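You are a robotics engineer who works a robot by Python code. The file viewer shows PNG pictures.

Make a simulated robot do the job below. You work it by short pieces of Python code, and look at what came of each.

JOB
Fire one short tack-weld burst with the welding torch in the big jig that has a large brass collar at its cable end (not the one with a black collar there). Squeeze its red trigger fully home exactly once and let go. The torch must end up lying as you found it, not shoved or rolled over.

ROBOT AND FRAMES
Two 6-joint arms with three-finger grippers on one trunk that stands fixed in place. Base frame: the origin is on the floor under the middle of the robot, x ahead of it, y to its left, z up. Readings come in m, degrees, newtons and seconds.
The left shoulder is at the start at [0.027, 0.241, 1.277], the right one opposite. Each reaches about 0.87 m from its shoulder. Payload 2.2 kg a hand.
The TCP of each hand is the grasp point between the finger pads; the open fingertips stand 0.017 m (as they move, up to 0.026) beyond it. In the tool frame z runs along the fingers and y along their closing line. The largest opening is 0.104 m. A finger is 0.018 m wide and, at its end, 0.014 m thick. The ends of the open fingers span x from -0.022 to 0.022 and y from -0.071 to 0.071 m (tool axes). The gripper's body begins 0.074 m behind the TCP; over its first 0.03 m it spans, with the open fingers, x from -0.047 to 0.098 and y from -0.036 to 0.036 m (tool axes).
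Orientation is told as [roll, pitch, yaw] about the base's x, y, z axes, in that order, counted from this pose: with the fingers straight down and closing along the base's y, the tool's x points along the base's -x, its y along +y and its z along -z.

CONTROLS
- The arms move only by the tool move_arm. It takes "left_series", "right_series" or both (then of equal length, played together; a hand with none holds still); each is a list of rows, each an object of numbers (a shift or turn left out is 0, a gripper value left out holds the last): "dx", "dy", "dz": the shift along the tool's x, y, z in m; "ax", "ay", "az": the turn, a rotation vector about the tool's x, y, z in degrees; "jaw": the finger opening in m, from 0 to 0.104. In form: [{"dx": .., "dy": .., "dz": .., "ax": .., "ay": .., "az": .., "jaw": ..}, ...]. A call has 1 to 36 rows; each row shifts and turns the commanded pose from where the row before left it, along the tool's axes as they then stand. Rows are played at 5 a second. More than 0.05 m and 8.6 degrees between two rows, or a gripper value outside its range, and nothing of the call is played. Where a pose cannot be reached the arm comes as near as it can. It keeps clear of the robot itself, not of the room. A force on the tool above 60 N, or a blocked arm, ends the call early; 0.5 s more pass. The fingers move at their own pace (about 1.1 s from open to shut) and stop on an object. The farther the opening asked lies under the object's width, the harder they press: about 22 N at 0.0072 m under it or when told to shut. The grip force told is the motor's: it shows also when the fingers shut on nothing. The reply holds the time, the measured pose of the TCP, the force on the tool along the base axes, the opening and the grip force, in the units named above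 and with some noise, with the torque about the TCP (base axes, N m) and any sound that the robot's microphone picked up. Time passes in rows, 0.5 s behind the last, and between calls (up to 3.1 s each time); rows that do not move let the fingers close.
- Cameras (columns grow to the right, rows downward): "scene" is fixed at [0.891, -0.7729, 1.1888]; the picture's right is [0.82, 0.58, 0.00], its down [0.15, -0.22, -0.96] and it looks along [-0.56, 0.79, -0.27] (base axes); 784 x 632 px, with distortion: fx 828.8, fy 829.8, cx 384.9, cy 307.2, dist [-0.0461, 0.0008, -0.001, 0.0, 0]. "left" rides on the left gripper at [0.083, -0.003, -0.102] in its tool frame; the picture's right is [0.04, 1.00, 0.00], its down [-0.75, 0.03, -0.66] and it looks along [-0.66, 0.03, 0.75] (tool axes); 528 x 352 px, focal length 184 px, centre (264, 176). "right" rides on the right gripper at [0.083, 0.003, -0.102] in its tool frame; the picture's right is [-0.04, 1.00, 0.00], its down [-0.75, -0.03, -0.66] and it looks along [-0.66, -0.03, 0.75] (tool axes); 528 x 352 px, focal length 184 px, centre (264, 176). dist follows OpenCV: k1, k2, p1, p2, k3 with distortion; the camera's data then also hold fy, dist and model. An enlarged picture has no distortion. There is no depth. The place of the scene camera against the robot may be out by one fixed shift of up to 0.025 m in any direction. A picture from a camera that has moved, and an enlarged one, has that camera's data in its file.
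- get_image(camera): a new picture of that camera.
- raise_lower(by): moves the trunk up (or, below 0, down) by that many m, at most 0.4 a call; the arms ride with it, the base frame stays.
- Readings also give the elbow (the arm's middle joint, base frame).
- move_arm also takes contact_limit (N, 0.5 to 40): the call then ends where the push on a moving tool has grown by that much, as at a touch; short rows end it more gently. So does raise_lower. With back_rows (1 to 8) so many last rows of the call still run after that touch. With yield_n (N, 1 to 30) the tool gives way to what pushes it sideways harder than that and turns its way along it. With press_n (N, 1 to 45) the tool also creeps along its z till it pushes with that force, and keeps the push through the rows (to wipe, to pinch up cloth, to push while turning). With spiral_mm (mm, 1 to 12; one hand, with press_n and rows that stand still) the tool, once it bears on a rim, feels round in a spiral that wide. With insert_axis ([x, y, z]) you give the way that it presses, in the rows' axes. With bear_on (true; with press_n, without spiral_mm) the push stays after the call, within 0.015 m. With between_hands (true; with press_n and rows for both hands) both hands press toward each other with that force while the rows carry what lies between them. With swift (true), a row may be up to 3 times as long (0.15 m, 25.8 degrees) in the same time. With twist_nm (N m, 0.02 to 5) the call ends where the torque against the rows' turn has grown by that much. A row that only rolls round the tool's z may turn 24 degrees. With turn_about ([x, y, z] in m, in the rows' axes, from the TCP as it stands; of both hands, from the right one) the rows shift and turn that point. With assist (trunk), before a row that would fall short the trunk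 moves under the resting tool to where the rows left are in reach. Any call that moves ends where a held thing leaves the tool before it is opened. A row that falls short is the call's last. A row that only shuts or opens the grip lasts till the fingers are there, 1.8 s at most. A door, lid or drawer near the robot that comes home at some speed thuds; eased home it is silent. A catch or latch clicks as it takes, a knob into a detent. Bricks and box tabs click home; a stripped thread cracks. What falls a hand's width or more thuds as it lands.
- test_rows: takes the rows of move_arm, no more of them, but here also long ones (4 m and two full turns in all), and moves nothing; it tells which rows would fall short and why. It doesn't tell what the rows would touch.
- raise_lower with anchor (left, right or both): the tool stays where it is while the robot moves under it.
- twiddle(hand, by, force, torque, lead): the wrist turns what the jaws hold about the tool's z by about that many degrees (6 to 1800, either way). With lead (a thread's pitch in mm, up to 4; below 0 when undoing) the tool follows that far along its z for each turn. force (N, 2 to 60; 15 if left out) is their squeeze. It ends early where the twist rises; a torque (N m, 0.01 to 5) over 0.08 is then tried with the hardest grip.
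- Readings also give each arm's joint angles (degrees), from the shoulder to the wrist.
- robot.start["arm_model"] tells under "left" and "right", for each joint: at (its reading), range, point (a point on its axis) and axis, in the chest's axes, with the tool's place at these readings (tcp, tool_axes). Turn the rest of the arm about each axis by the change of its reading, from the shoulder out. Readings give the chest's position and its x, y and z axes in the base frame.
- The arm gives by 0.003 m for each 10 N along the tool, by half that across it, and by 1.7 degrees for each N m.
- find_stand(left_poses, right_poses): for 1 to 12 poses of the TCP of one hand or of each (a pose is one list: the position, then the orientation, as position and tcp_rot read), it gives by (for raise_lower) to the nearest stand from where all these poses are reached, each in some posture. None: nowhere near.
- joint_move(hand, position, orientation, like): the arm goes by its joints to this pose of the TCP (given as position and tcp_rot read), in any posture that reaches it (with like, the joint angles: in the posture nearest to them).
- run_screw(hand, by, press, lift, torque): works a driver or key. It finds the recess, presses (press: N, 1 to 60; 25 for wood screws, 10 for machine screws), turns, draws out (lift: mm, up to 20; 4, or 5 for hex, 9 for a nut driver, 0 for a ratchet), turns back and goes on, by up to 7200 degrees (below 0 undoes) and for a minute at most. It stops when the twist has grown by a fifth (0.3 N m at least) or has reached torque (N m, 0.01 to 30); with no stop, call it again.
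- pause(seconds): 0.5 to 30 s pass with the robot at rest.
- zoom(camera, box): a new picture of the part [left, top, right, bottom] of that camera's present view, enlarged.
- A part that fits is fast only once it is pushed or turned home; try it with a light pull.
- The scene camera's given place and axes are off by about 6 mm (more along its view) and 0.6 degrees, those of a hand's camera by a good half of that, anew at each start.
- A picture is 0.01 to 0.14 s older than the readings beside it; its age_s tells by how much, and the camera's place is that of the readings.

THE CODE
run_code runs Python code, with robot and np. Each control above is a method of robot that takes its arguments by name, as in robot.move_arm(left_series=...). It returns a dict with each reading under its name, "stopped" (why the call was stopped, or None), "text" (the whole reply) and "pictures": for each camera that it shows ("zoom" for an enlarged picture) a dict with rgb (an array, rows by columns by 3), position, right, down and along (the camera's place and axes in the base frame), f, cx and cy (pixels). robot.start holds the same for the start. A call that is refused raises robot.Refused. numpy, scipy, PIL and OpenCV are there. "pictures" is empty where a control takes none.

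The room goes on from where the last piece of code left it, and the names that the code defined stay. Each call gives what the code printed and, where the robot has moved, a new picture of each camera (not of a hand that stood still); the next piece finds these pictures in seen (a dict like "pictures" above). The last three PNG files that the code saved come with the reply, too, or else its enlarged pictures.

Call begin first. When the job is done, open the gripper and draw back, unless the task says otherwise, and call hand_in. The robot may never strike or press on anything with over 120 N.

Request:
begin()

```text
The code runs in /workdir/runs/start0.
time: 0.0
left_position: [0.6172, 0.2414, 0.9838]
left_tcp_rot: [0.0, 0.0, 0.0]
left_wrist_force: [0.0, -0.9, 0.3]
left_moment: [0.03, 0.0, -0.02]
left_opening: 0.1039
left_finger_force: 0.1
left_joint angles: [53.7, 0.0, 0.0, 62.8, 0.0, -114.9, 0.0]
left_elbow: [0.3149, 0.2401, 1.0916]
right_position: [0.3737, -0.4148, 1.0964]
right_tcp_rot: [0.0, 0.0, 0.0]
right_wrist_force: [-0.6, 0.1, 0.2]
right_moment: [0.02, 0.02, 0.0]
right_opening: 0.1038
right_finger_force: 0.0
right_joint angles: [-14.8, 126.5, 0.0, 119.0, 115.1, -58.4, 27.2]
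right_elbow: [0.1106, -0.5144, 1.4642]
trunk travel left (down, up): [-0.469, 0.272]
chest position: [0.0069, -0.0006, 1.2783]
chest axes: [[0.9996, 0.0, -0.0285], [0.0, 1.0, 0.0001], [0.0285, -0.0001, 0.9996]]
at 0 s; pictures: scene, right, left
```

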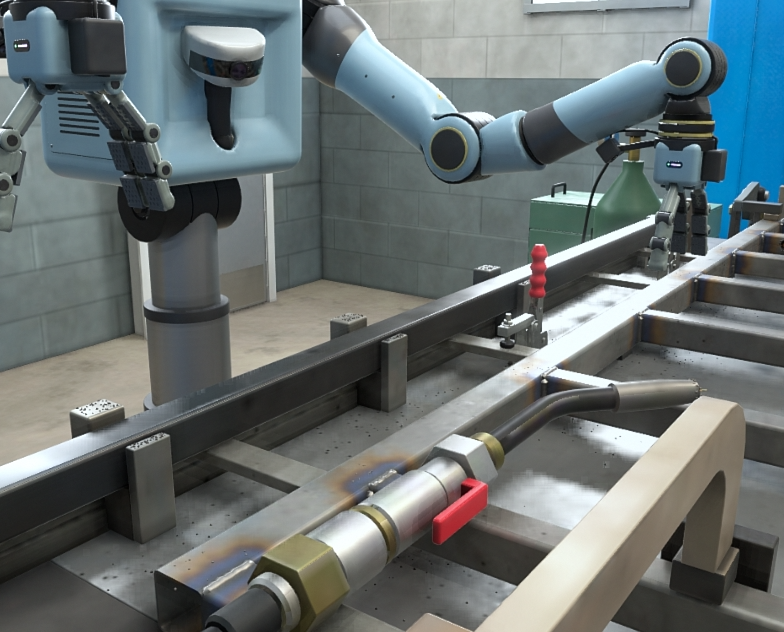

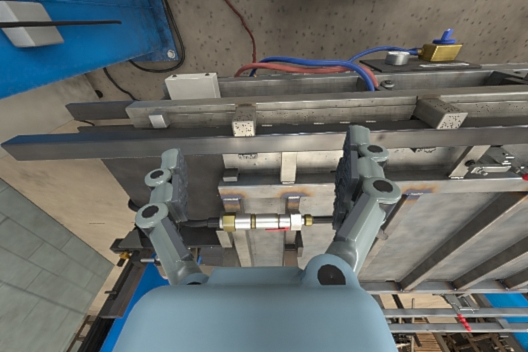

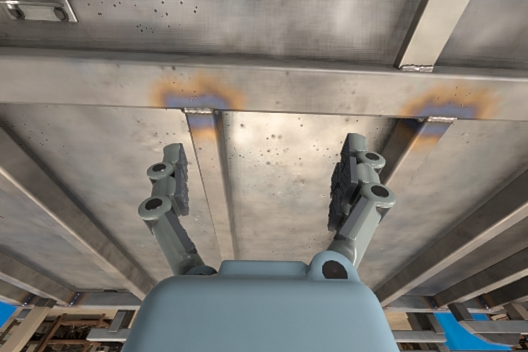

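```python
import json
print({k:v for k,v in robot.start.items() if k not in('pictures',)})
for k,p in robot.start['pictures'].items():
    print(k,{a:b for a,b in p.items() if a!='rgb'})
z=robot.zoom(camera='right',box=[160,160,360,290])
z=robot.zoom(camera='scene',box=[180,360,560,632])
z=robot.zoom(camera='scene',box=[440,300,784,560])
```

```text
{'stopped': None, 'text': 'time: 0.0\nleft_position: [0.6172, 0.2414, 0.9838]\nleft_tcp_rot: [0.0, 0.0, 0.0]\nleft_wrist_force: [0.0, -0.9, 0.3]\nleft_moment: [0.03, 0.0, -0.02]\nleft_opening: 0.1039\nleft_finger_force: 0.1\nleft_joint angles: [53.7, 0.0, 0.0, 62.8, 0.0, -114.9, 0.0]\nleft_elbow: [0.3149, 0.2401, 1.0916]\nright_position: [0.3737, -0.4148, 1.0964]\nright_tcp_rot: [0.0, 0.0, 0.0]\nright_wrist_force: [-0.6, 0.1, 0.2]\nright_moment: [0.02, 0.02, 0.0]\nright_opening: 0.1038\nright_finger_force: 0.0\nright_joint angles: [-14.8, 126.5, 0.0, 119.0, 115.1, -58.4, 27.2]\nright_elbow: [0.1106, -0.5144, 1.4642]\ntrunk travel left (down, up): [-0.469, 0.272]\nchest position: [0.0069, -0.0006, 1.2783]\nchest axes: [[0.9996, 0.0, -0.0285], [0.0, 1.0, 0.0001], [0.0285, -0.0001, 0.9996]]', 'time': 0.0, 'left_position': [0.6172, 0.2414, 0.9838], 'left_tcp_rot': [0.0, 0.0, 0.0], 'left_wrist_force': [0.0, -0.9, 0.3], 'left_moment': [0.03, 0.0, -0.02], 'left_opening': 0.1039, 'left_finger_force': 0.1, 'left_joint angles': [53.7, 0.0, 0.0, 62.8, 0.0, -114.9, 0.0], 'left_elbow': [0.3149, 0.2401, 1.0916], 'right_position': [0.3737, -0.4148, 1.0964], 'right_tcp_rot': [0.0, 0.0, 0.0], 'right_wrist_force': [-0.6, 0.1, 0.2], 'right_moment': [0.02, 0.02, 0.0], 'right_opening': 0.1038, 'right_finger_force': 0.0, 'right_joint angles': [-14.8, 126.5, 0.0, 119.0, 115.1, -58.4, 27.2], 'right_elbow': [0.1106, -0.5144, 1.4642], 'trunk travel left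 (down, up)': [-0.469, 0.272], 'chest position': [0.0069, -0.0006, 1.2783], 'chest axes': [[0.9996, 0.0, -0.0285], [0.0, 1.0, 0.0001], [0.0285, -0.0001, 0.9996]], 'arm_model': {'left': {'at': [53.69, -0.01, 0.0, 62.8, -0.02, -114.89, -0.01], 'range': [[-66.0, 170.0], [-23.0, 147.0], [0.0, 0.0], [2.0, 144.0], [-164.0, 164.0], [-115.0, 115.0], [-172.0, 172.0]], 'point': [[0.0195, 0.1704, 0.0002], [0.0195, 0.2413, 0.0002], [0.1025, 0.2413, -0.0607], [0.3141, 0.2413, -0.1784], [0.4184, 0.2412, -0.1603], [0.6112, 0.2412, -0.0641], [0.6127, 0.2412, -0.1191]], 'axis': [[0.0, -1.0, 0.0001], [0.5918, 0.0001, 0.8061], [0.0, 0.0, 0.0], [-0.0001, -1.0, 0.0002], [-0.8948, 0.0, -0.4466], [0.0, -1.0, -0.0001], [-0.0285, -0.0001, 0.9996]], 'slides': [False, False, False, False, False, False, False], 'tcp': [0.6172, 0.2413, -0.2762], 'tool_axes': [[-0.9996, 0.0002, -0.0285], [0.0002, 1.0, 0.0001], [0.0285, 0.0001, -0.9996]]}, 'right': {'at': [-14.77, 126.48, 0.0, 119.01, 115.14, -58.44, 27.23], 'range': [[-66.0, 170.0], [-23.0, 147.0], [0.0, 0.0], [2.0, 144.0], [-164.0, 164.0], [-115.0, 115.0], [-172.0, 172.0]], 'point': [[0.0195, -0.1701, 0.0003], [0.0195, -0.241, 0.0003], [0.035, -0.3238, 0.0595], [0.1008, -0.517, 0.1899], [0.1974, -0.4988, 0.1506], [0.3638, -0.4148, 0.0425], [0.3653, -0.4148, -0.0124]], 'axis': [[0.0, -1.0, 0.0001], [-0.9671, 0.0, 0.2546], [0.0, 0.0, 0.0], [0.2047, 0.5946, 0.7775], [0.7723, 0.3899, -0.5015], [0.4575, -0.8891, 0.0131], [0.0285, -0.0001, -0.9996]], 'slides': [False, False, False, False, False, False, False], 'tcp': [0.3698, -0.4149, -0.1695], 'tool_axes': [[-0.9996, -0.0001, -0.0285], [-0.0001, 1.0, -0.0001], [0.0285, -0.0001, -0.9996]]}}}
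scene {'position': array([ 0.891 , -0.7729,  1.1888]), 'right': array([0.8172, 0.5763, 0.    ]), 'down': array([ 0.1544, -0.2189, -0.9635]), 'along': array([-0.5553,  0.7873, -0.2679]), 'f': 828.8, 'cx': 384.9, 'cy': 307.2, 'fy': 829.8, 'dist': array([-0.0461,  0.0008, -0.001 ,  0.    ,  0.    ]), 'model': 'radial', 'age_s': 0.05}
right {'position': array([ 0.2899, -0.4127,  1.1996]), 'right': array([ 4.100e-02,  9.992e-01, -5.000e-04]), 'down': array([ 0.7544, -0.0306,  0.6557]), 'along': array([ 0.6552, -0.0272, -0.755 ]), 'f': 183.5, 'cx': 264.0, 'cy': 176.0, 'age_s': 0.024}
left {'position': array([0.5344, 0.2376, 1.0851]), 'right': array([-3.980e-02,  9.992e-01, -7.000e-04]), 'down': array([0.7544, 0.0305, 0.6557]), 'along': array([ 0.6553,  0.0256, -0.755 ]), 'f': 183.5, 'cx': 264.0, 'cy': 176.0, 'age_s': 0.036}
at 0 s; pictures: 002_zoom.png, 003_zoom.png, 004_zoom.png
```

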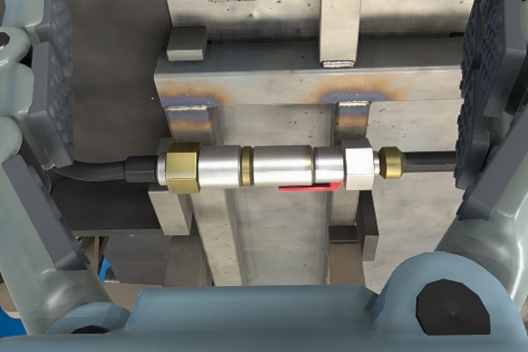

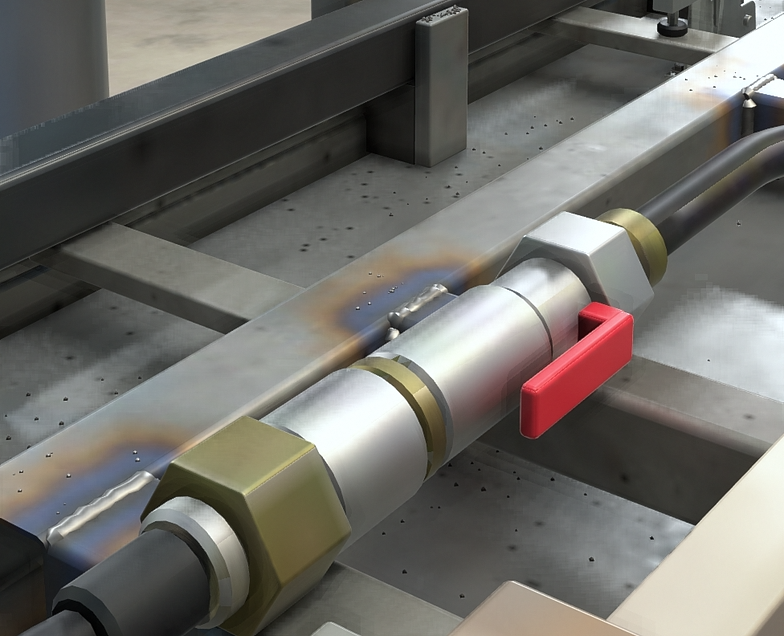

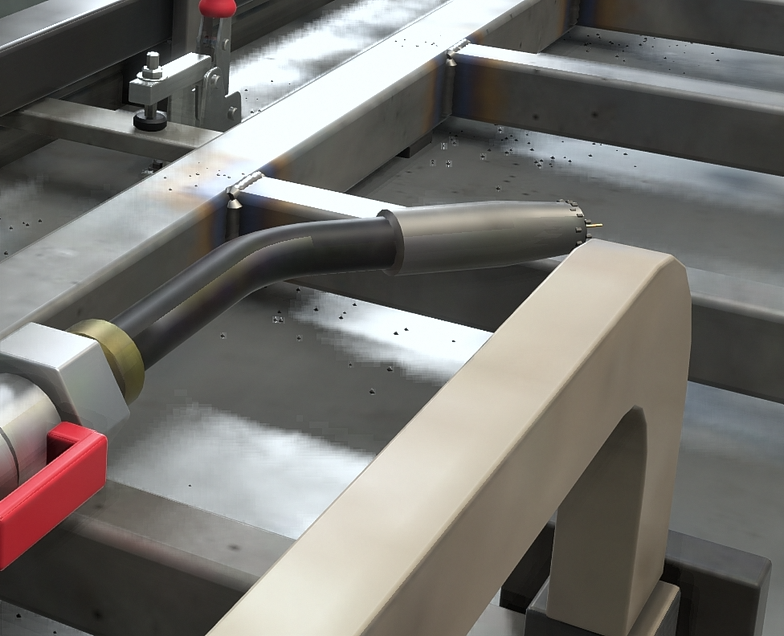

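```python
import cv2
from PIL import Image
from scipy.spatial.transform import Rotation as Rot
def ray(p,u,v):
    if 'dist' in p and p.get('dist') is not None:
        K=np.array([[p['f'],0,p['cx']],[0,p.get('fy',p['f']),p['cy']],[0,0,1]])
        x,y=cv2.undistortPoints(np.array([[[u,v]]],float),K,np.array(p['dist'],float))[0,0]
    else:
        x=(u-p['cx'])/p['f'];y=(v-p['cy'])/p.get('fy',p['f'])
    d=np.array(p['along'])+x*np.array(p['right'])+y*np.array(p['down'])
    return np.array(p['position']),d/np.linalg.norm(d)
def tri(*rays):
    A=np.zeros((3,3));b=np.zeros(3)
    for o,d in rays:
        M=np.eye(3)-np.outer(d,d);A+=M;b+=M@o
    X=np.linalg.solve(A,b)
    return X,[float(np.linalg.norm(np.cross(X-o,d))) for o,d in rays]
def proj(p,X):
    d=np.array(X)-p['position']
    x=d@p['right']/(d@p['along']);y=d@p['down']/(d@p['along'])
    if p.get('dist') is not None:
        k=p['dist'];r2=x*x+y*y;s=1+k[0]*r2+k[1]*r2*r2
        x,y=x*s+2*k[2]*x*y,y*s+k[2]*(r2+2*y*y)
    return np.array([p['cx']+p['f']*x,p['cy']+p.get('fy',p['f'])*y])
def onz(r,z):
    o,d=r;return o+d*(z-o[2])/d[2]
np.set_printoptions(precision=4,suppress=True)
S0=robot.start['pictures']['scene'];R0=robot.start['pictures']['right'];L0=robot.start['pictures']['left']
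zr=robot.zoom(camera='right',box=[210,195,320,255])['pictures']['zoom']
print({a:b for a,b in zr.items() if a!='rgb'},zr['rgb'].shape)
for n,a,b in [('collar',(300,582),(229,223)),('trig free',(438,530),(267,231)),('trig root',(484,495),(288,230)),('brass small',(487,452),(308,221))]:
    print(n,tri(ray(S0,*a),ray(R0,*b)))
z=robot.zoom(camera='right',box=[340,170,528,352])
z=robot.zoom(camera='scene',box=[560,140,784,340])
```

```text
{'position': array([ 0.2899, -0.4127,  1.1996]), 'right': array([ 0.041 ,  0.9992, -0.0005]), 'down': array([ 0.7544, -0.0306,  0.6557]), 'along': array([ 0.6552, -0.0272, -0.755 ]), 'f': 880.6, 'cx': 259.2, 'cy': -59.2, 'age_s': 0.024} (352, 528, 3)
collar (array([ 0.6511, -0.5081,  0.9487]), [0.0017482420367734076, 0.0017482420367734377])
trig free (array([ 0.6818, -0.423 ,  0.9497]), [0.002007073194514417, 0.002007073194514367])
trig root (array([ 0.6821, -0.3716,  0.9483]), [0.0015747410437643315, 0.0015747410437643074])
brass small (array([ 0.655 , -0.3234,  0.9469]), [0.002611383033903374, 0.002611383033903383])
at 0 s; pictures: 005_zoom.png, 006_zoom.png, 007_zoom.png
```

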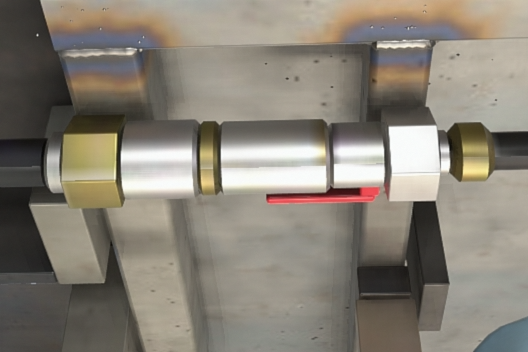

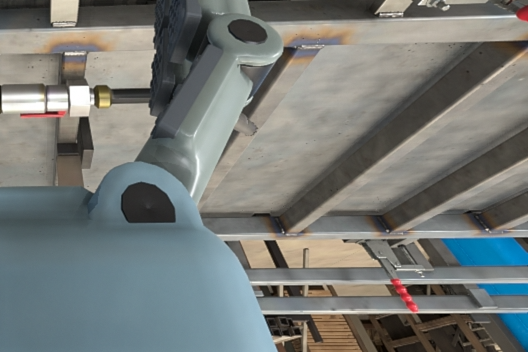

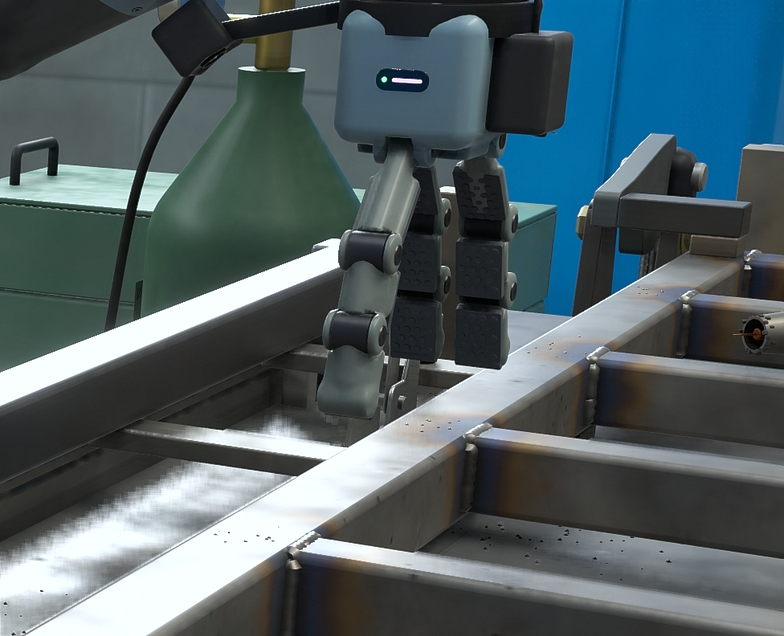

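```python
R_HOME=np.diag([-1.,1.,-1.])
def Rof(rpy): return Rot.from_euler('xyz',rpy,degrees=True).as_matrix()@R_HOME
state={'r':robot.start}
def pose(h='right',r=None):
    r=r or state['r']
    return np.array(r[h+'_position']),Rof(r[h+'_tcp_rot'])
def rows_to(P,rpy,h='right',step=0.03,astep=6,jaw=None,start=None):
    p0,R0_=start if start is not None else pose(h)
    R1=Rof(rpy);P=np.array(P,float)
    rv=Rot.from_matrix(R0_.T@R1).as_rotvec()
    n=int(max(1,np.ceil(np.linalg.norm(P-p0)/step),np.ceil(np.degrees(np.linalg.norm(rv))/astep)))
    rows=[];Rc=R0_.copy()
    for i in range(n):
        d=Rc.T@((P-p0)/n);a=np.degrees(rv/n)
        row=dict(dx=d[0],dy=d[1],dz=d[2],ax=a[0],ay=a[1],az=a[2])
        row={k:float(v) for k,v in row.items()}
        if jaw is not None: row['jaw']=jaw
        rows.append(row);Rc=Rc@Rot.from_rotvec(rv/n).as_matrix()
    return rows
def show(r,h='right'):
    print('t',r['time'],'stopped',r['stopped'],'pos',r[h+'_position'],'rot',r[h+'_tcp_rot'],'F',r[h+'_wrist_force'],'M',r[h+'_moment'],'open',r[h+'_opening'],'grip',r[h+'_finger_force'])
    for l in r['text'].split('\n'):
        if 'sound' in l.lower() or 'hear' in l.lower() or 'micro' in l.lower(): print('  ',l)
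def go(P,rpy,h='right',step=0.03,astep=6,jaw=None,**kw):
    rows=rows_to(P,rpy,h,step,astep,jaw)
    r=robot.move_arm(**{h+'_series':rows},**kw);state['r']=r;show(r,h);return r
print(robot.test_rows(right_series=rows_to([0.53,-0.42,1.12],[0,0,0]))['text'])
print(robot.find_stand(right_poses=[[0.66,-0.41,0.95,0,0,90],[0.66,-0.41,1.10,0,0,90]])['text'])
r=go([0.53,-0.42,1.12],[0,0,0])
print(r['text'])
```

```text
right hand would fall short: row 4, 5, 6 (row 4: joint 2 at its end (1 is at the shoulder); short by 0.01 m and 0.0 degrees; the last pose is in reach with the trunk moved by 0.2 m; with assist the robot looks for a place from which the rows are in reach)
by: None
t 1.3 stopped None pos [0.4682, -0.4208, 1.1107] rot [0.0, 0.2, 0.1] F [-0.4, -0.3, 0.1] M [0.01, -0.01, -0.03] open 0.1038 grip 0.1
time: 1.3
left_position: [0.6167, 0.2414, 0.984]
left_tcp_rot: [0.1, 0.0, 0.0]
left_wrist_force: [-0.7, -0.3, 0.8]
left_moment: [-0.02, 0.0, -0.01]
left_opening: 0.1039
left_finger_force: 0.1
left_joint angles: [53.6, 0.0, 0.0, 62.9, 0.0, -114.9, 0.0]
left_elbow: [0.3149, 0.2401, 1.0916]
right_position: [0.4682, -0.4208, 1.1107]
right_tcp_rot: [0.0, 0.2, 0.1]
right_wrist_force: [-0.4, -0.3, 0.1]
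right_moment: [0.01, -0.01, -0.03]
right_opening: 0.1038
right_finger_force: 0.1
right_joint angles: [-30.6, 147.0, 0.0, 98.3, 143.6, -51.2, 5.8]
right_elbow: [0.2043, -0.4281, 1.5034]
right hand out of reach, approached as far as the arm can: row 4 (row 4: joint 2 at its end (1 is at the shoulder); short by 0.01 m and 0.0 degrees)
right joints allow a turn about the tool's z of: [160.0, -170.0]
trunk travel left (down, up): [-0.469, 0.272]
chest position: [0.0066, -0.0009, 1.2783]
chest axes: [[0.9996, 0.0, -0.0282], [0.0, 1.0, 0.0003], [0.0282, -0.0003, 0.9996]]
at 1 s; pictures: scene, right
```

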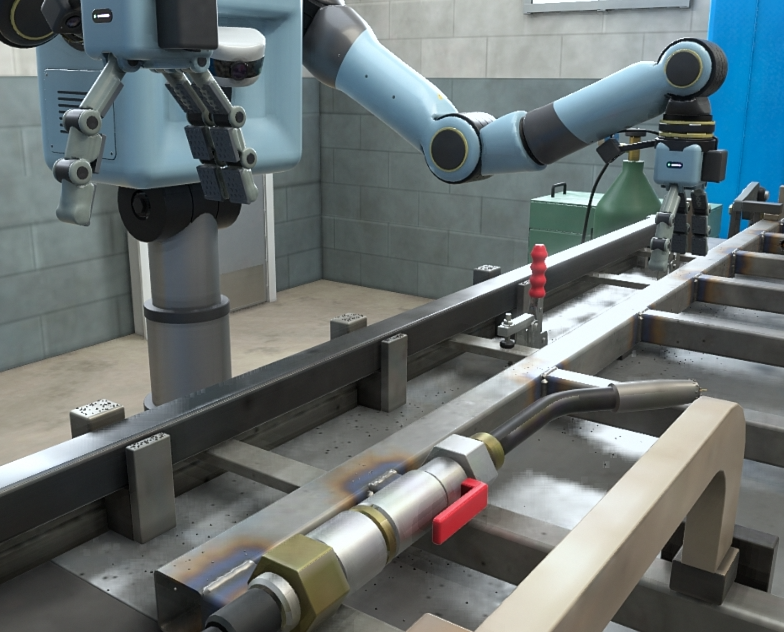

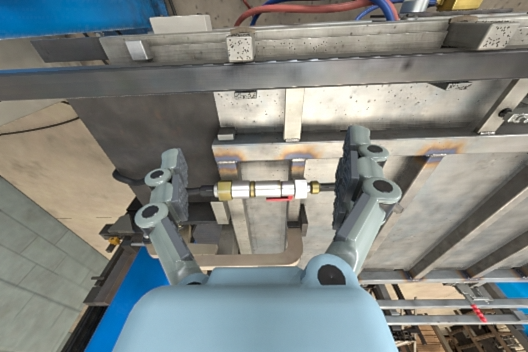

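```python
from scipy.optimize import least_squares
AM=robot.start['arm_model']
def fk(q,h='right',pts=False):
    m=AM[h];R=np.eye(3);t=np.zeros(3);P=[]
    for i in range(7):
        a=np.array(m['axis'][i]);p=np.array(m['point'][i])
        P.append(R@p+t)
        if np.linalg.norm(a)<0.5: continue
        Ri=Rot.from_rotvec(a/np.linalg.norm(a)*np.radians(q[i]-m['at'][i])).as_matrix()
        t=R@(p-Ri@p)+t;R=R@Ri
    pos=R@np.array(m['tcp'])+t;Rt=R@np.array(m['tool_axes']).T
    return (pos,Rt,P) if pts else (pos,Rt)
def chest(r=None,dz=0):
    r=r or state['r'];return np.array(r['chest position'])+[0,0,dz],np.array(r['chest axes']).T
def fkb(q,h='right',dz=0):
    c,C=chest(dz=dz);p,R,P=fk(q,h,True);return c+C@p,C@R,[c+C@x for x in P]
print(fkb(state['r']['right_joint angles'])[:2], fkb(state['r']['right_joint angles'])[2][3])
idx=[0,1,3,4,5,6]
def ik(P,rpy,h='right',dz=0,n=25,seeds=None):
    rg=np.array(AM[h]['range'])[idx];Rt=Rof(rpy) if np.ndim(rpy)==1 else rpy;out=[]
    rs=np.random.RandomState(0)
    def f(x):
        q=np.zeros(7);q[idx]=x;p,R,_=fkb(q,h,dz)
        return np.r_[(p-P)*1000,np.degrees(Rot.from_matrix(Rt.T@R).as_rotvec())*3]
    for s in (seeds if seeds is not None else [rs.uniform(rg[:,0],rg[:,1]) for _ in range(n)]):
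        o=least_squares(f,np.clip(s,rg[:,0]+1e-3,rg[:,1]-1e-3),bounds=(rg[:,0],rg[:,1]),max_nfev=40)
        if o.cost<1 and not any(np.abs(o.x-x).max()<3 for x in out): out.append(o.x)
    return out
for dz in [0,0.1,0.2,0.27]:
    for P in ([0.66,-0.41,0.95],[0.66,-0.41,1.03]):
        print(dz,P,[np.round(x) for x in ik(np.array(P),[0,0,90],dz=dz,n=12)])
Ra=seen['right']
z=robot.zoom(camera='right',box=[170,130,350,280])
```

```text
(array([ 0.4663, -0.4205,  1.1127]), array([[-1.    , -0.0003, -0.004 ],
       [-0.0003,  1.    , -0.0003],
       [ 0.004 , -0.0003, -1.    ]])) [ 0.2051 -0.4289  1.5053]
0 [0.66, -0.41, 0.95] []
0 [0.66, -0.41, 1.03] [array([  75.,   15.,   26.,    4., -100., -104.])]
0.1 [0.66, -0.41, 0.95] []
0.1 [0.66, -0.41, 1.03] []
0.2 [0.66, -0.41, 0.95] []
0.2 [0.66, -0.41, 1.03] []
0.27 [0.66, -0.41, 0.95] []
0.27 [0.66, -0.41, 1.03] []
at 1 s; pictures: 012_zoom.png
```

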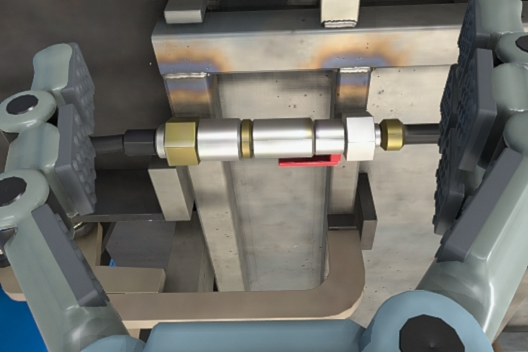

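```python
for P in ([0.66,-0.41,0.95],[0.66,-0.41,1.0],[0.66,-0.41,1.05]):
    for rpy in ([0,0,90],[0,0,-90]):
        print(P,rpy,robot.find_stand(right_poses=[P+rpy])['text'])
def rpy_of(R): return Rot.from_matrix(R@R_HOME.T).as_euler('xyz',degrees=True)
def lean(ax,ay,yaw=90):
    # ay>0: fingers point outward (+x); ax>0: fingers point to -y
    return Rot.from_rotvec([0,-np.radians(ay),0]).as_matrix()@Rot.from_rotvec([-np.radians(ax),0,0]).as_matrix()@Rof([0,0,yaw])
print(lean(20,10))
for ax,ay in [(0,0),(15,0),(0,8),(15,8),(0,15)]:
  R=lean(ax,ay)
  print(ax,ay,rpy_of(R),robot.find_stand(right_poses=[[0.66,-0.41,z]+list(map(float,rpy_of(R))) for z in (0.95,1.03)])['text'])
  for dz in [0,-0.08]:
    for P in ([0.66,-0.41,0.95],[0.66,-0.41,1.03]):
        print('  ',dz,P,[np.round(x) for x in ik(np.array(P),R,dz=dz,n=10)])
```

```text
[0.66, -0.41, 0.95] [0, 0, 90] by: None
[0.66, -0.41, 0.95] [0, 0, -90] by: None
[0.66, -0.41, 1.0] [0, 0, 90] by: None
[0.66, -0.41, 1.0] [0, 0, -90] by: None
[0.66, -0.41, 1.05] [0, 0, 90] by: None
[0.66, -0.41, 1.05] [0, 0, -90] by: None
[[-0.0594 -0.9848  0.1632]
 [-0.9397  0.     -0.342 ]
 [ 0.3368 -0.1736 -0.9254]]
0 0 [ 0.  0. 90.] by: None
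   0 [0.66, -0.41, 0.95] []
   0 [0.66, -0.41, 1.03] [array([  75.,   15.,   26.,    4., -100., -104.])]
   -0.08 [0.66, -0.41, 0.95] [array([  75.,   15.,   26.,    4., -100., -104.])]
   -0.08 [0.66, -0.41, 1.03] [array([  83.,   15.,   26.,    2., -107., -104.])]
15 0 [-0. 15. 90.] by: None
   0 [0.66, -0.41, 0.95] [array([  67.,   10.,   28.,  -11.,  -91., -100.])]
   0 [0.66, -0.41, 1.03] [array([  70.,   11.,   37.,  -11., -103., -102.])]
   -0.08 [0.66, -0.41, 0.95] [array([  70.,   11.,   37.,  -11., -103., -102.])]
   -0.08 [0.66, -0.41, 1.03] [array([  77.,   11.,   37.,  -13., -110., -105.])]
0 8 [-8.  0. 90.] by: -0.1
   0 [0.66, -0.41, 0.95] [array([  60.,   16.,   42.,   10.,  -93., -102.])]
   0 [0.66, -0.41, 1.03] [array([  64.,   17.,   48.,   10., -103., -102.])]
   -0.08 [0.66, -0.41, 0.95] [array([  64.,   17.,   48.,   10., -103., -102.])]
   -0.08 [0.66, -0.41, 1.03] [array([  72.,   17.,   48.,    8., -111., -102.])]
15 8 [-8.2784 14.8506 87.8644] by: -0.1
   0 [0.66, -0.41, 0.95] [array([ 57.,  11.,  48.,  -7., -93., -99.])]
   0 [0.66, -0.41, 1.03] [array([  61.,   12.,   53.,   -8., -103., -101.])]
   -0.08 [0.66, -0.41, 0.95] [array([  61.,   12.,   53.,   -8., -103., -101.])]
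   -0.08 [0.66, -0.41, 1.03] [array([  69.,   12.,   54.,   -9., -110., -103.])]
0 15 [-15.   0.  90.] by: -0.1
   0 [0.66, -0.41, 0.95] [array([  52.,   18.,   54.,   14.,  -91., -100.])]
   0 [0.66, -0.41, 1.03] [array([  58.,   18.,   59.,   14., -101., -100.])]
   -0.08 [0.66, -0.41, 0.95] [array([  58.,   18.,   59.,   14., -101., -100.])]
   -0.08 [0.66, -0.41, 1.03] [array([  66.,   18.,   59.,   13., -109., -100.])]
at 1 s; pictures: scene
```

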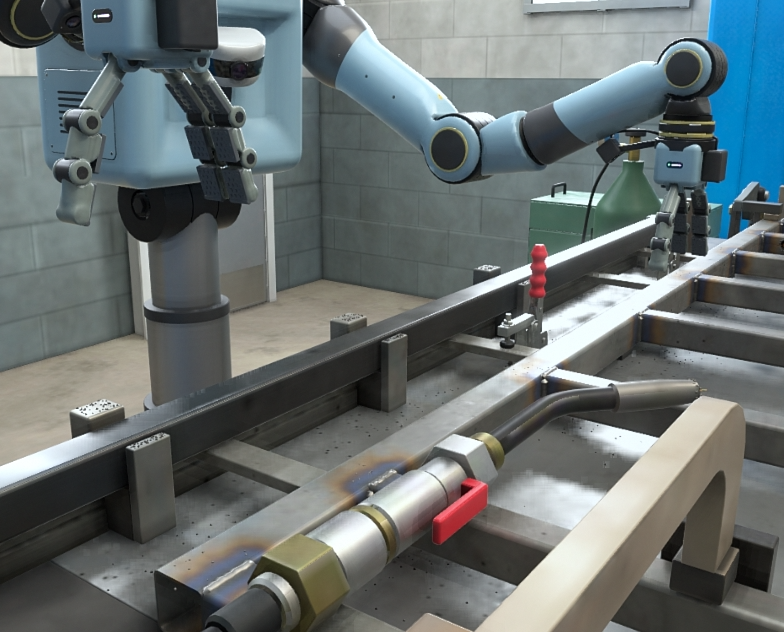

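```python
za=z['pictures']['zoom']
def plane(p,a,b):
    o,d1=ray(p,*a);_,d2=ray(p,*b);n=np.cross(d1,d2);return o,n/np.linalg.norm(n)
def hit(r,pl):
    o,d=r;return o+d*((pl[0]-o)@pl[1])/(d@pl[1])
pl=plane(S0,(478,630),(700,398))
for v in (292,300,305): print('clamp edge',hit(ray(za,250,v),pl),hit(ray(za,320,v),pl))
for n,a,b in [('collar',(300,582),(181,143)),('trig free',(438,530),(280,162)),('trig root',(484,495),(338,160)),('brass small',(487,452),(393,135)),('tube corner',(155,572),(152,36)),('weld',(385,480),(354,67)),('weld2',(228,577),(186,74))]:
    print(n,tri(ray(S0,*a),ray(za,*b)))
q0=np.array(state['r']['right_joint angles'])
for P,ax,ay in [([0.60,-0.42,1.13],10,25),([0.55,-0.42,1.15],10,35),([0.62,-0.41,1.10],15,15)]:
    R=lean(ax,ay);sol=ik(np.array(P),R,n=12);print(P,rpy_of(R),[np.round(s) for s in sol])
    for s in sol:
        if s[1]>90: continue
        q1=np.zeros(7);q1[idx]=s
        for t in np.linspace(0,1,7):
            p,Rr,PP=fkb(q0+(q1-q0)*t);print('   ',p,Rr[:,2],PP[3])
```

```text
clamp edge [ 0.7865 -0.4558  1.0183] [ 0.7879 -0.3889  1.0189]
clamp edge [ 0.7903 -0.4558  1.0242] [ 0.7917 -0.3893  1.0249]
clamp edge [ 0.7927 -0.4558  1.0279] [ 0.794  -0.3896  1.0285]
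collar (array([ 0.6521, -0.5082,  0.9497]), [0.0009646365480753974, 0.0009646365480753323])
trig free (array([ 0.6808, -0.4233,  0.9482]), [0.0003993893426461932, 0.00039938934264598666])
trig root (array([ 0.6811, -0.3704,  0.9468]), [0.0008902614688897922, 0.0008902614688898083])
brass small (array([ 0.6544, -0.322 ,  0.9467]), [0.002164403903321099, 0.0021644039033211016])
tube corner (array([ 0.557 , -0.5191,  0.9254]), [0.0008707338977689309, 0.0008707338977690155])
weld (array([ 0.596 , -0.3575,  0.9241]), [0.0020544889292253643, 0.0020544889292254515])
weld2 (array([ 0.5938, -0.499 ,  0.9259]), [0.0010188107280202103, 0.001018810728020208])
[0.6, -0.42, 1.13] [-25.3376   9.0548  85.7383] [array([  51.,   22.,   91.,   12., -115.,  -94.])]
    [ 0.4663 -0.4205  1.1127] [-0.004  -0.0003 -1.    ] [ 0.2051 -0.4289  1.5053]
    [ 0.4409 -0.5176  1.1432] [ 0.1007 -0.0273 -0.9946] [ 0.1196 -0.5188  1.4605]
    [ 0.424  -0.5858  1.1311] [ 0.2009 -0.0691 -0.9772] [ 0.0643 -0.5727  1.3665]
    [ 0.436  -0.613   1.0964] [ 0.2845 -0.113  -0.952 ] [ 0.0608 -0.5837  1.2513]
    [ 0.4811 -0.5928  1.0685] [ 0.346  -0.1479 -0.9265] [ 0.1111 -0.5503  1.1499]
    [ 0.5452 -0.5258  1.0748] [ 0.3875 -0.1678 -0.9065] [ 0.1969 -0.4769  1.0928]
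    [ 0.6  -0.42  1.13] [ 0.4162 -0.1737 -0.8925] [ 0.2866 -0.3731  1.0944]
[0.55, -0.42, 1.15] [-35.4132   8.1777  84.2249] [array([  41.,   32.,  110.,   24., -113.,  -83.]), array([  41.,   32.,  110., -156.,  113.,   97.])]
    [ 0.4663 -0.4205  1.1127] [-0.004  -0.0003 -1.    ] [ 0.2051 -0.4289  1.5053]
    [ 0.4282 -0.4929  1.1284] [ 0.0411 -0.0032 -0.9992] [ 0.1274 -0.5129  1.4651]
    [ 0.4083 -0.5374  1.1149] [ 0.1182 -0.0246 -0.9927] [ 0.072  -0.567   1.3826]
    [ 0.4184 -0.5512  1.0919] [ 0.2249 -0.0623 -0.9724] [ 0.0566 -0.5851  1.2775]
    [ 0.4564 -0.534   1.0812] [ 0.348  -0.108  -0.9312] [ 0.0863 -0.5654  1.1757]
    [ 0.5074 -0.4887  1.099 ] [ 0.4672 -0.15   -0.8713] [ 0.1524 -0.5099  1.102 ]
    [ 0.55 -0.42  1.15] [ 0.5649 -0.1737 -0.8067] [ 0.2345 -0.4249  1.0735]
    [ 0.4663 -0.4205  1.1127] [-0.004  -0.0003 -1.    ] [ 0.2051 -0.4289  1.5053]
    [ 0.5658 -0.5135  1.1881] [ 0.6897 -0.0999 -0.7172] [ 0.1275 -0.5129  1.4651]
    [ 0.5849 -0.479   1.2871] [ 0.9509  0.2513 -0.1806] [ 0.072  -0.567   1.3826]
    [ 0.522  -0.3893  1.2972] [ 0.7129  0.7013 -0.0043] [ 0.0566 -0.5851  1.2775]
    [ 0.4866 -0.3412  1.2059] [ 0.4901  0.8011 -0.3435] [ 0.0863 -0.5654  1.1756]
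    [ 0.5267 -0.3691  1.1313] [ 0.5582  0.4135 -0.7193] [ 0.1523 -0.5099  1.102 ]
    [ 0.55 -0.42  1.15] [ 0.5649 -0.1737 -0.8067] [ 0.2344 -0.4249  1.0734]
[0.62, -0.41, 1.1] [-15.5041  14.4775  86.0329] [array([  56.,   15.,   78.,   -4., -115., -101.])]
    [ 0.4663 -0.4205  1.1127] [-0.004  -0.0003 -1.    ] [ 0.2051 -0.4289  1.5053]
    [ 0.4482 -0.5387  1.1508] [ 0.1382 -0.0593 -0.9886] [ 0.1152 -0.5232  1.4559]
    [ 0.4296 -0.6267  1.135 ] [ 0.242  -0.1327 -0.9612] [ 0.061  -0.5764  1.3529]
    [ 0.439  -0.663   1.0852] [ 0.2908 -0.1928 -0.9372] [ 0.0662 -0.5808  1.2305]
    [ 0.4874 -0.6354  1.0389] [ 0.2932 -0.2245 -0.9293] [ 0.1293 -0.5358  1.1307]
    [ 0.5603 -0.5459  1.0363] [ 0.2719 -0.2372 -0.9326] [ 0.2248 -0.4479  1.0861]
    [ 0.6203 -0.4101  1.0998] [ 0.2515 -0.2592 -0.9325] [ 0.3125 -0.33    1.1079]
at 1 s; pictures: none, as the robot has not moved
```

```python
R=lean(10,36);P=[0.56,-0.42,1.14]
print([np.round(s) for s in ik(np.array(P),R,n=8)])
r=robot.joint_move(hand='right',position=P,orientation=[float(a) for a in rpy_of(R)],like=[41,32,0,108,24,-110,-83]);state['r']=r;show(r);print(r['text'])
```

```text
[array([  40.,   31.,  108.,   23., -110.,  -83.])]
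Traceback (most recent call last):
  File "code7", line 4, in <module>
    r=robot.joint_move(hand='right',position=P,orientation=[float(a) for a in rpy_of(R)],like=[41,32,0,108,24,-110,-83]);state['r']=r;show(r);print(r['text'])
Refused: it found no way there; nothing moved
at 1 s; pictures: scene
```

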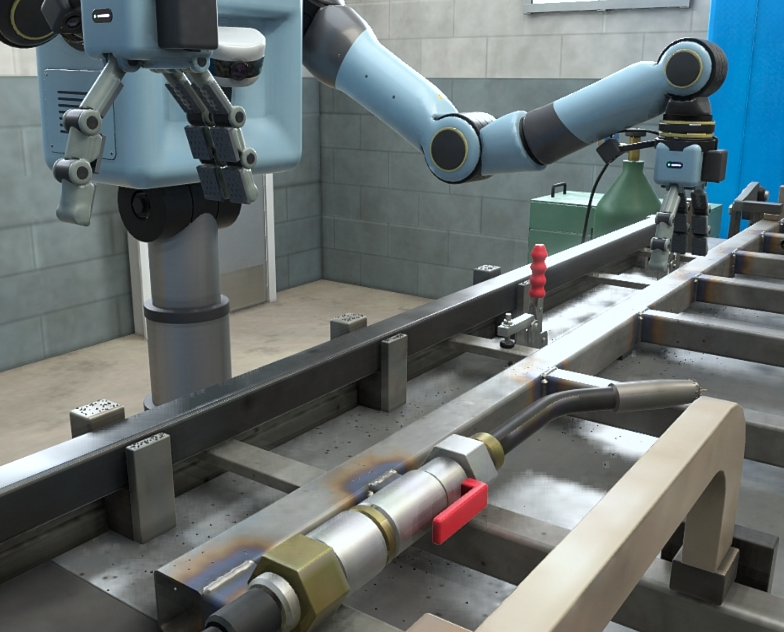

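```python
def jm(q,h='right'):
    q=np.array(q,float);p,R,PP=fkb(q,h);print('target',p,rpy_of(R),'elbow',PP[3])
    try:
        r=robot.joint_move(hand=h,position=[float(a) for a in p],orientation=[float(a) for a in rpy_of(R)],like=[float(a) for a in q])
    except robot.Refused as e:
        print('refused',e);return None
    state['r']=r;show(r,h);print(r[h+'_joint angles']);return r
def sim(q1,h='right'):
    q0=np.array(state['r'][h+'_joint angles']);q1=np.array(q1,float)
    for t in np.linspace(0,1,5):
        p,Rr,PP=fkb(q0+(q1-q0)*t,h);print('   ',p,Rr[:,2],PP[3])
q=[22,70,0,104,62,-88,-30]
sim(q)
p,_,_=fkb(np.array(q,float))
if p[2]>1.1: r=jm(q)
```

```text
[ 0.4663 -0.4205  1.1127] [-0.004  -0.0003 -1.    ] [ 0.2051 -0.4289  1.5053]
    [ 0.4369 -0.4965  1.1381] [ 0.0859 -0.0082 -0.9963] [ 0.1234 -0.5134  1.4666]
    [ 0.4244 -0.5446  1.133 ] [ 0.2022 -0.0327 -0.9788] [ 0.0675 -0.5674  1.3831]
    [ 0.442  -0.561   1.1187] [ 0.3389 -0.0714 -0.9381] [ 0.0568 -0.5851  1.2772]
    [ 0.4869 -0.5451  1.119 ] [ 0.4804 -0.1179 -0.8691] [ 0.0955 -0.5644  1.1784]
target [ 0.4869 -0.5451  1.119 ] [-25.1362 -16.2586  45.3834] elbow [ 0.0955 -0.5644  1.1784]
t 4.3 stopped None pos [0.4863, -0.5446, 1.1185] rot [-25.0, -16.3, 45.4] F [-0.4, -0.3, -0.3] M [-0.03, 0.0, 0.0] open 0.1038 grip 0.1
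[21.8, 70.7, 0.0, 103.9, 62.8, -87.6, -30.0]
at 4 s; pictures: scene, right
```

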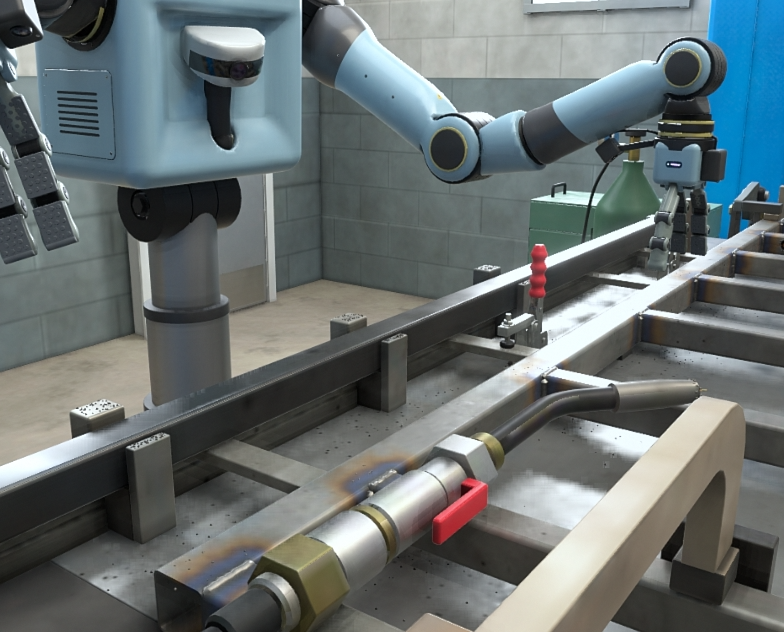

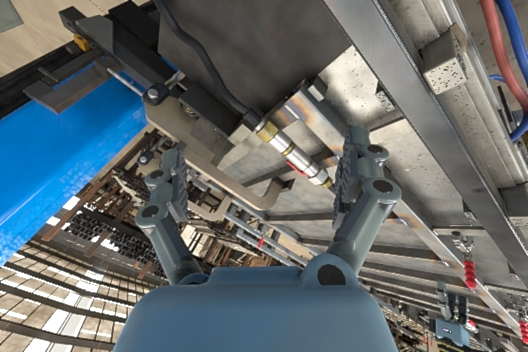

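```python
Rb=seen['right']
def chain(wps,h='right',step=0.04,astep=7,jaw=None):
    st=pose(h);rows=[]
    for P,R in wps:
        rp=rpy_of(R);rows+=rows_to(P,rp,h,step,astep,jaw,start=st);st=(np.array(P,float),R)
    return rows
for ax,ay in [(10,8),(15,5),(20,3),(15,0),(20,0),(25,0)]:
    rows=chain([([0.62,-0.45,1.10],lean(10,22)),([0.665,-0.40,1.04],lean(ax,ay)),([0.665,-0.412,0.95],lean(ax,ay))])
    print(ax,ay,len(rows),robot.test_rows(right_series=rows)['text'])
```

```text
10 8 13 every row is in reach
15 5 13 every row is in reach
20 3 14 every row is in reach
15 0 14 every row is in reach
20 0 14 every row is in reach
25 0 14 every row is in reach
at 4 s; pictures: scene
```

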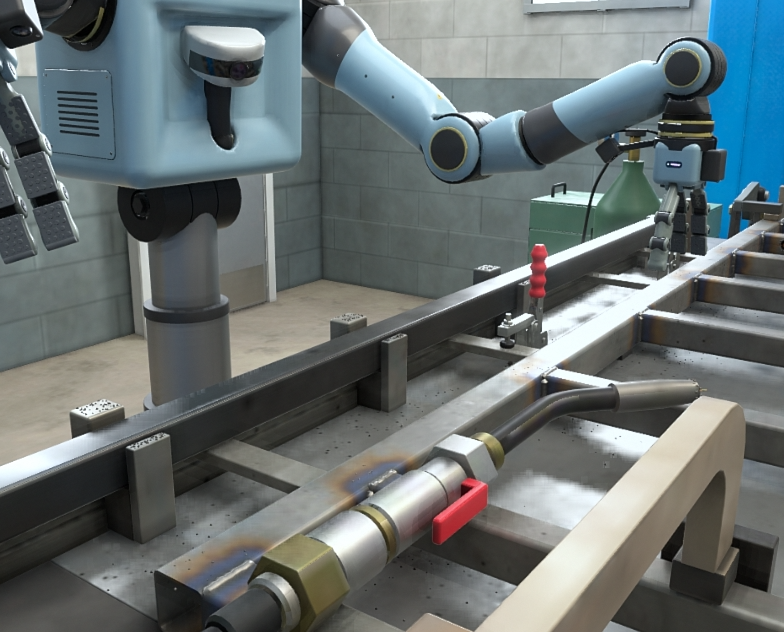

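```python
def play(rows,h='right',**kw):
    r=robot.move_arm(**{h+'_series':rows},**kw);state['r']=r;show(r,h);print(r[h+'_joint angles']);return r
rows=chain([([0.62,-0.45,1.10],lean(10,22)),([0.662,-0.395,1.04],lean(18,0))],step=0.02,astep=4)
t=robot.test_rows(right_series=rows)['text'];print(t,len(rows))
if 'every row' in t: r=play(rows)
```

```text
every row is in reach 19
t 8.7 stopped None pos [0.663, -0.396, 1.0393] rot [0.2, 18.1, 90.2] F [0.1, 0.5, 0.5] M [0.0, 0.01, 0.0] open 0.1038 grip 0.2
[69.5, 8.4, 0.0, 39.1, -15.4, -104.1, -102.0]
at 9 s; pictures: scene, right
```

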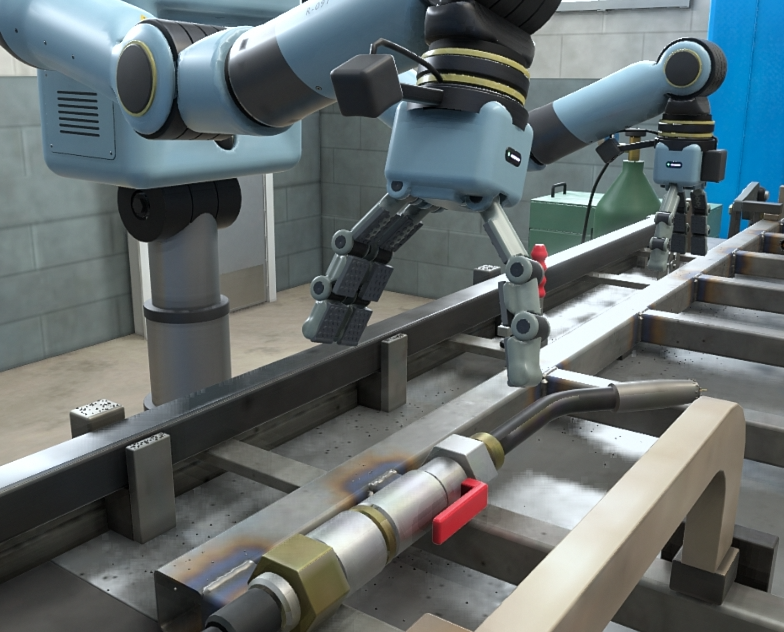

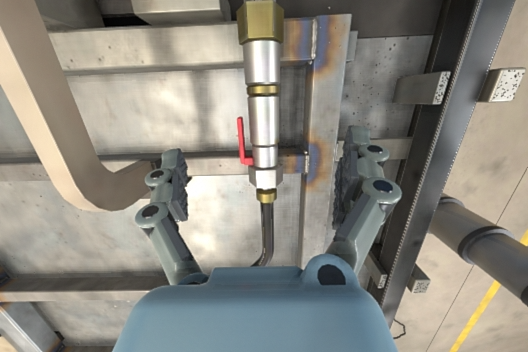

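```python
Rc=seen['right'];Sc=seen['scene']
zc=robot.zoom(camera='right',box=[180,80,345,190])['pictures']['zoom']
zc2=robot.zoom(camera='right',box=[150,0,381,154])['pictures']['zoom']
zs=robot.zoom(camera='scene',box=[370,420,530,549])['pictures']['zoom']
for p in (zc,zc2,zs): print({a:b for a,b in p.items() if a!='rgb'})
```

```text
{'position': array([ 0.6592, -0.4448,  1.1627]), 'right': array([-0.9994,  0.0337, -0.0121]), 'down': array([0.0263, 0.9209, 0.3888]), 'along': array([ 0.0242,  0.3883, -0.9213]), 'f': 587.1, 'cx': 268.8, 'cy': 307.2, 'age_s': 0.043}
{'position': array([ 0.6592, -0.4448,  1.1627]), 'right': array([-0.9994,  0.0337, -0.0121]), 'down': array([0.0263, 0.9209, 0.3888]), 'along': array([ 0.0242,  0.3883, -0.9213]), 'f': 419.3, 'cx': 260.6, 'cy': 402.3, 'age_s': 0.043}
{'position': array([ 0.891 , -0.7729,  1.1888]), 'right': array([0.8172, 0.5763, 0.    ]), 'down': array([ 0.1544, -0.2189, -0.9635]), 'along': array([-0.5553,  0.7873, -0.2679]), 'f': 4038.2, 'cx': 72.8, 'cy': -549.0, 'age_s': 0.07}
at 9 s; pictures: 039_zoom.png, 040_zoom.png, 041_zoom.png
```

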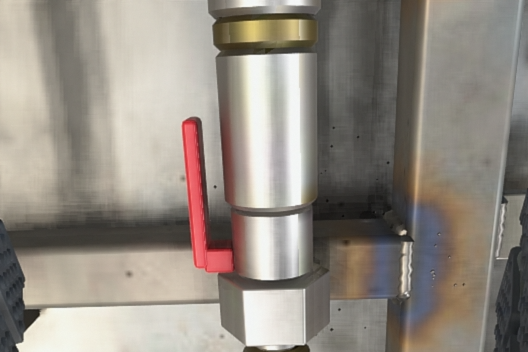

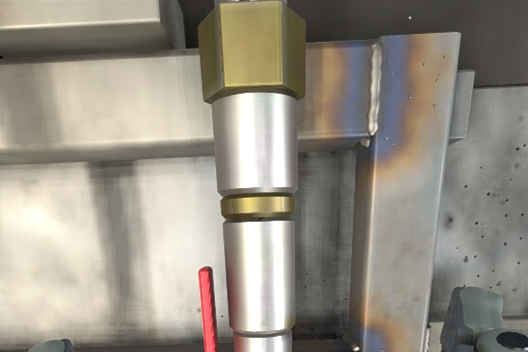

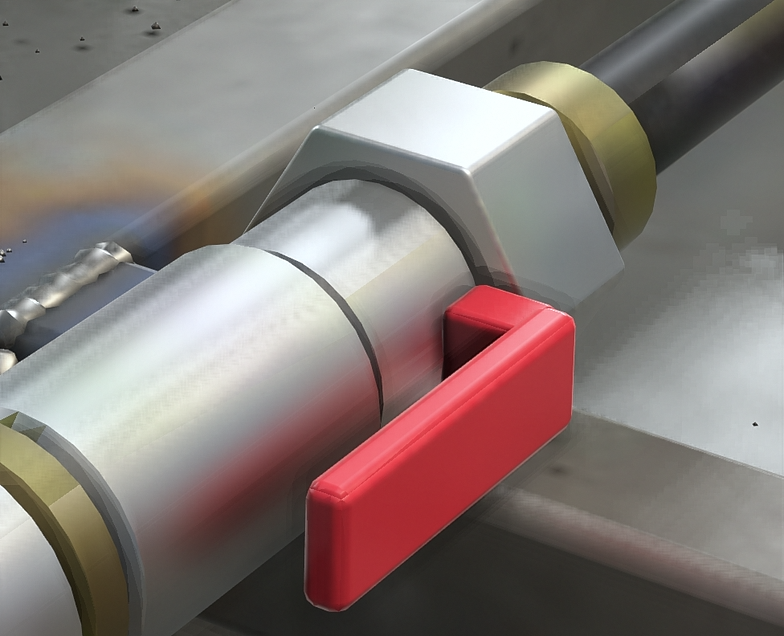

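```python
print('trig free top',tri(ray(zc,191,120),ray(zs,330,486)),tri(ray(zc,191,120),ray(zr,268,196)),tri(ray(zc,191,120),ray(za,280,159)))
print('trig root top',tri(ray(zc,199,268),ray(zs,560,310)))
print('hex corners',tri(ray(zc,244,290),ray(zs,468,172)),tri(ray(zc,300,289),ray(zs,316,127)),tri(ray(zc,246,346),ray(zs,555,110)),tri(ray(zc,299,345),ray(zs,409,70)))
# body silhouettes
pA=[plane(zc,(216,60),(226,200)),plane(zc,(318,60),(317,200))]
pB=[plane(zr,(228,121),(322,120)),plane(zr,(228,191),(262,190))]
pC=[plane(za,(258,119),(310,118)),plane(za,(258,158),(276,157))]
def tang(p,uv):
    o,d=ray(p,*uv);return o,d
obs=[(zc,(216,60)),(zc,(226,200)),(zc,(318,60)),(zc,(317,200)),(zr,(228,121)),(zr,(322,120)),(zr,(228,191)),(zr,(262,190)),(za,(258,119)),(za,(310,118)),(za,(258,158)),(zc2,(213,104)),(zc2,(218,188)),(zc2,(299,104)),(zc2,(298,188))]
def res(x):
    c=np.array([x[0],-0.41,x[1]]);a=np.array([x[2],1,0]);out=[]
    for p,uv in obs:
        o,d=ray(p,*uv);n=np.cross(a,d);n/=np.linalg.norm(n);out.append((abs((c-o)@n)-x[3])*1000)
    return out
o=least_squares(res,[0.655,0.948,0,0.018]);print(o.x,o.fun)
for uv in [(182,122),(200,122),(193,266),(205,250)]: print(uv,onz(ray(zc,*uv),0.955))
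for uv in [(216,55),(318,55),(226,203),(317,203)]: print(uv,onz(ray(zc,*uv),o.x[1]))
for uv in [(402,100),(395,300),(100,250),(100,303)]: print('tube',uv,onz(ray(zc,*uv),0.924))
```

```text
trig free top (array([ 0.686 , -0.4287,  0.9594]), [0.00249130166310619, 0.0024913016631060493]) (array([ 0.6908, -0.4251,  0.9404]), [0.0004657876016151463, 0.0004657876016151852]) (array([ 0.6917, -0.4241,  0.9347]), [0.000955214486535976, 0.0009552144865359805])
trig root top (array([ 0.6872, -0.3775,  0.9599]), [0.0028530247291671798, 0.002853024729167212])
hex corners (array([ 0.6708, -0.3725,  0.9713]), [0.002382812690878126, 0.0023828126908781917]) (array([ 0.6505, -0.3733,  0.9722]), [0.0033768597821961783, 0.0033768597821959056]) (array([ 0.6711, -0.3511,  0.9717]), [0.0024253513208825316, 0.002425351320882388]) (array([ 0.6513, -0.3519,  0.9725]), [0.003344331990069158, 0.003344331990069158])
[0.6628 0.9354 0.0058 0.018 ] [ 0.1699 -0.5648  0.1287 -0.0218 -0.4946 -1.0004 -1.177  -1.3372 -0.303
 -0.6122 -0.1848  1.4449  1.466   1.3523  1.1339]
(182, 122) [ 0.6918 -0.4263  0.955 ]
(200, 122) [ 0.6857 -0.4261  0.955 ]
(193, 266) [ 0.6924 -0.3748  0.955 ]
(205, 250) [ 0.6874 -0.3809  0.955 ]
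(216, 55) [ 0.6807 -0.447   0.9354]
(318, 55) [ 0.6444 -0.4457  0.9354]
(226, 203) [ 0.6804 -0.3937  0.9354]
(317, 203) [ 0.6449 -0.3926  0.9354]
tube (402, 100) [ 0.6116 -0.4288  0.924 ]
tube (395, 300) [ 0.6101 -0.346   0.924 ]
tube (100, 250) [ 0.7364 -0.3726  0.924 ]
tube (100, 303) [ 0.7399 -0.3483  0.924 ]
at 9 s; pictures: none, as the robot has not moved
```

```python
RG=lean(18,0);RPY=[float(a) for a in rpy_of(RG)]
r=go([0.61,-0.385,1.03],RPY,step=0.02)
robot.pause(seconds=0.5)
zd=robot.zoom(camera='right',box=[130,60,295,170])['pictures']['zoom']
r=go([0.663,-0.392,1.0],RPY,step=0.015)
robot.pause(seconds=0.5)
ze=robot.zoom(camera='right',box=[180,80,345,190])['pictures']['zoom']
zse=robot.zoom(camera='scene',box=[270,330,570,572])['pictures']['zoom']
print(r['right_joint angles'])
```

```text
t 9.9 stopped None pos [0.6177, -0.3881, 1.0314] rot [-0.1, 18.3, 89.7] F [0.6, -0.7, 0.2] M [0.0, 0.0, 0.01] open 0.1038 grip 0.2
t 11.8 stopped None pos [0.6641, -0.3908, 1.0012] rot [-0.3, 17.9, 90.0] F [-0.3, 0.4, 0.5] M [-0.01, 0.01, 0.04] open 0.1038 grip 0.0
[66.8, 7.9, 0.0, 37.5, -14.6, -100.0, -100.1]
at 12 s; pictures: scene, right, 044_zoom.png, 047_zoom.png, 048_zoom.png
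```

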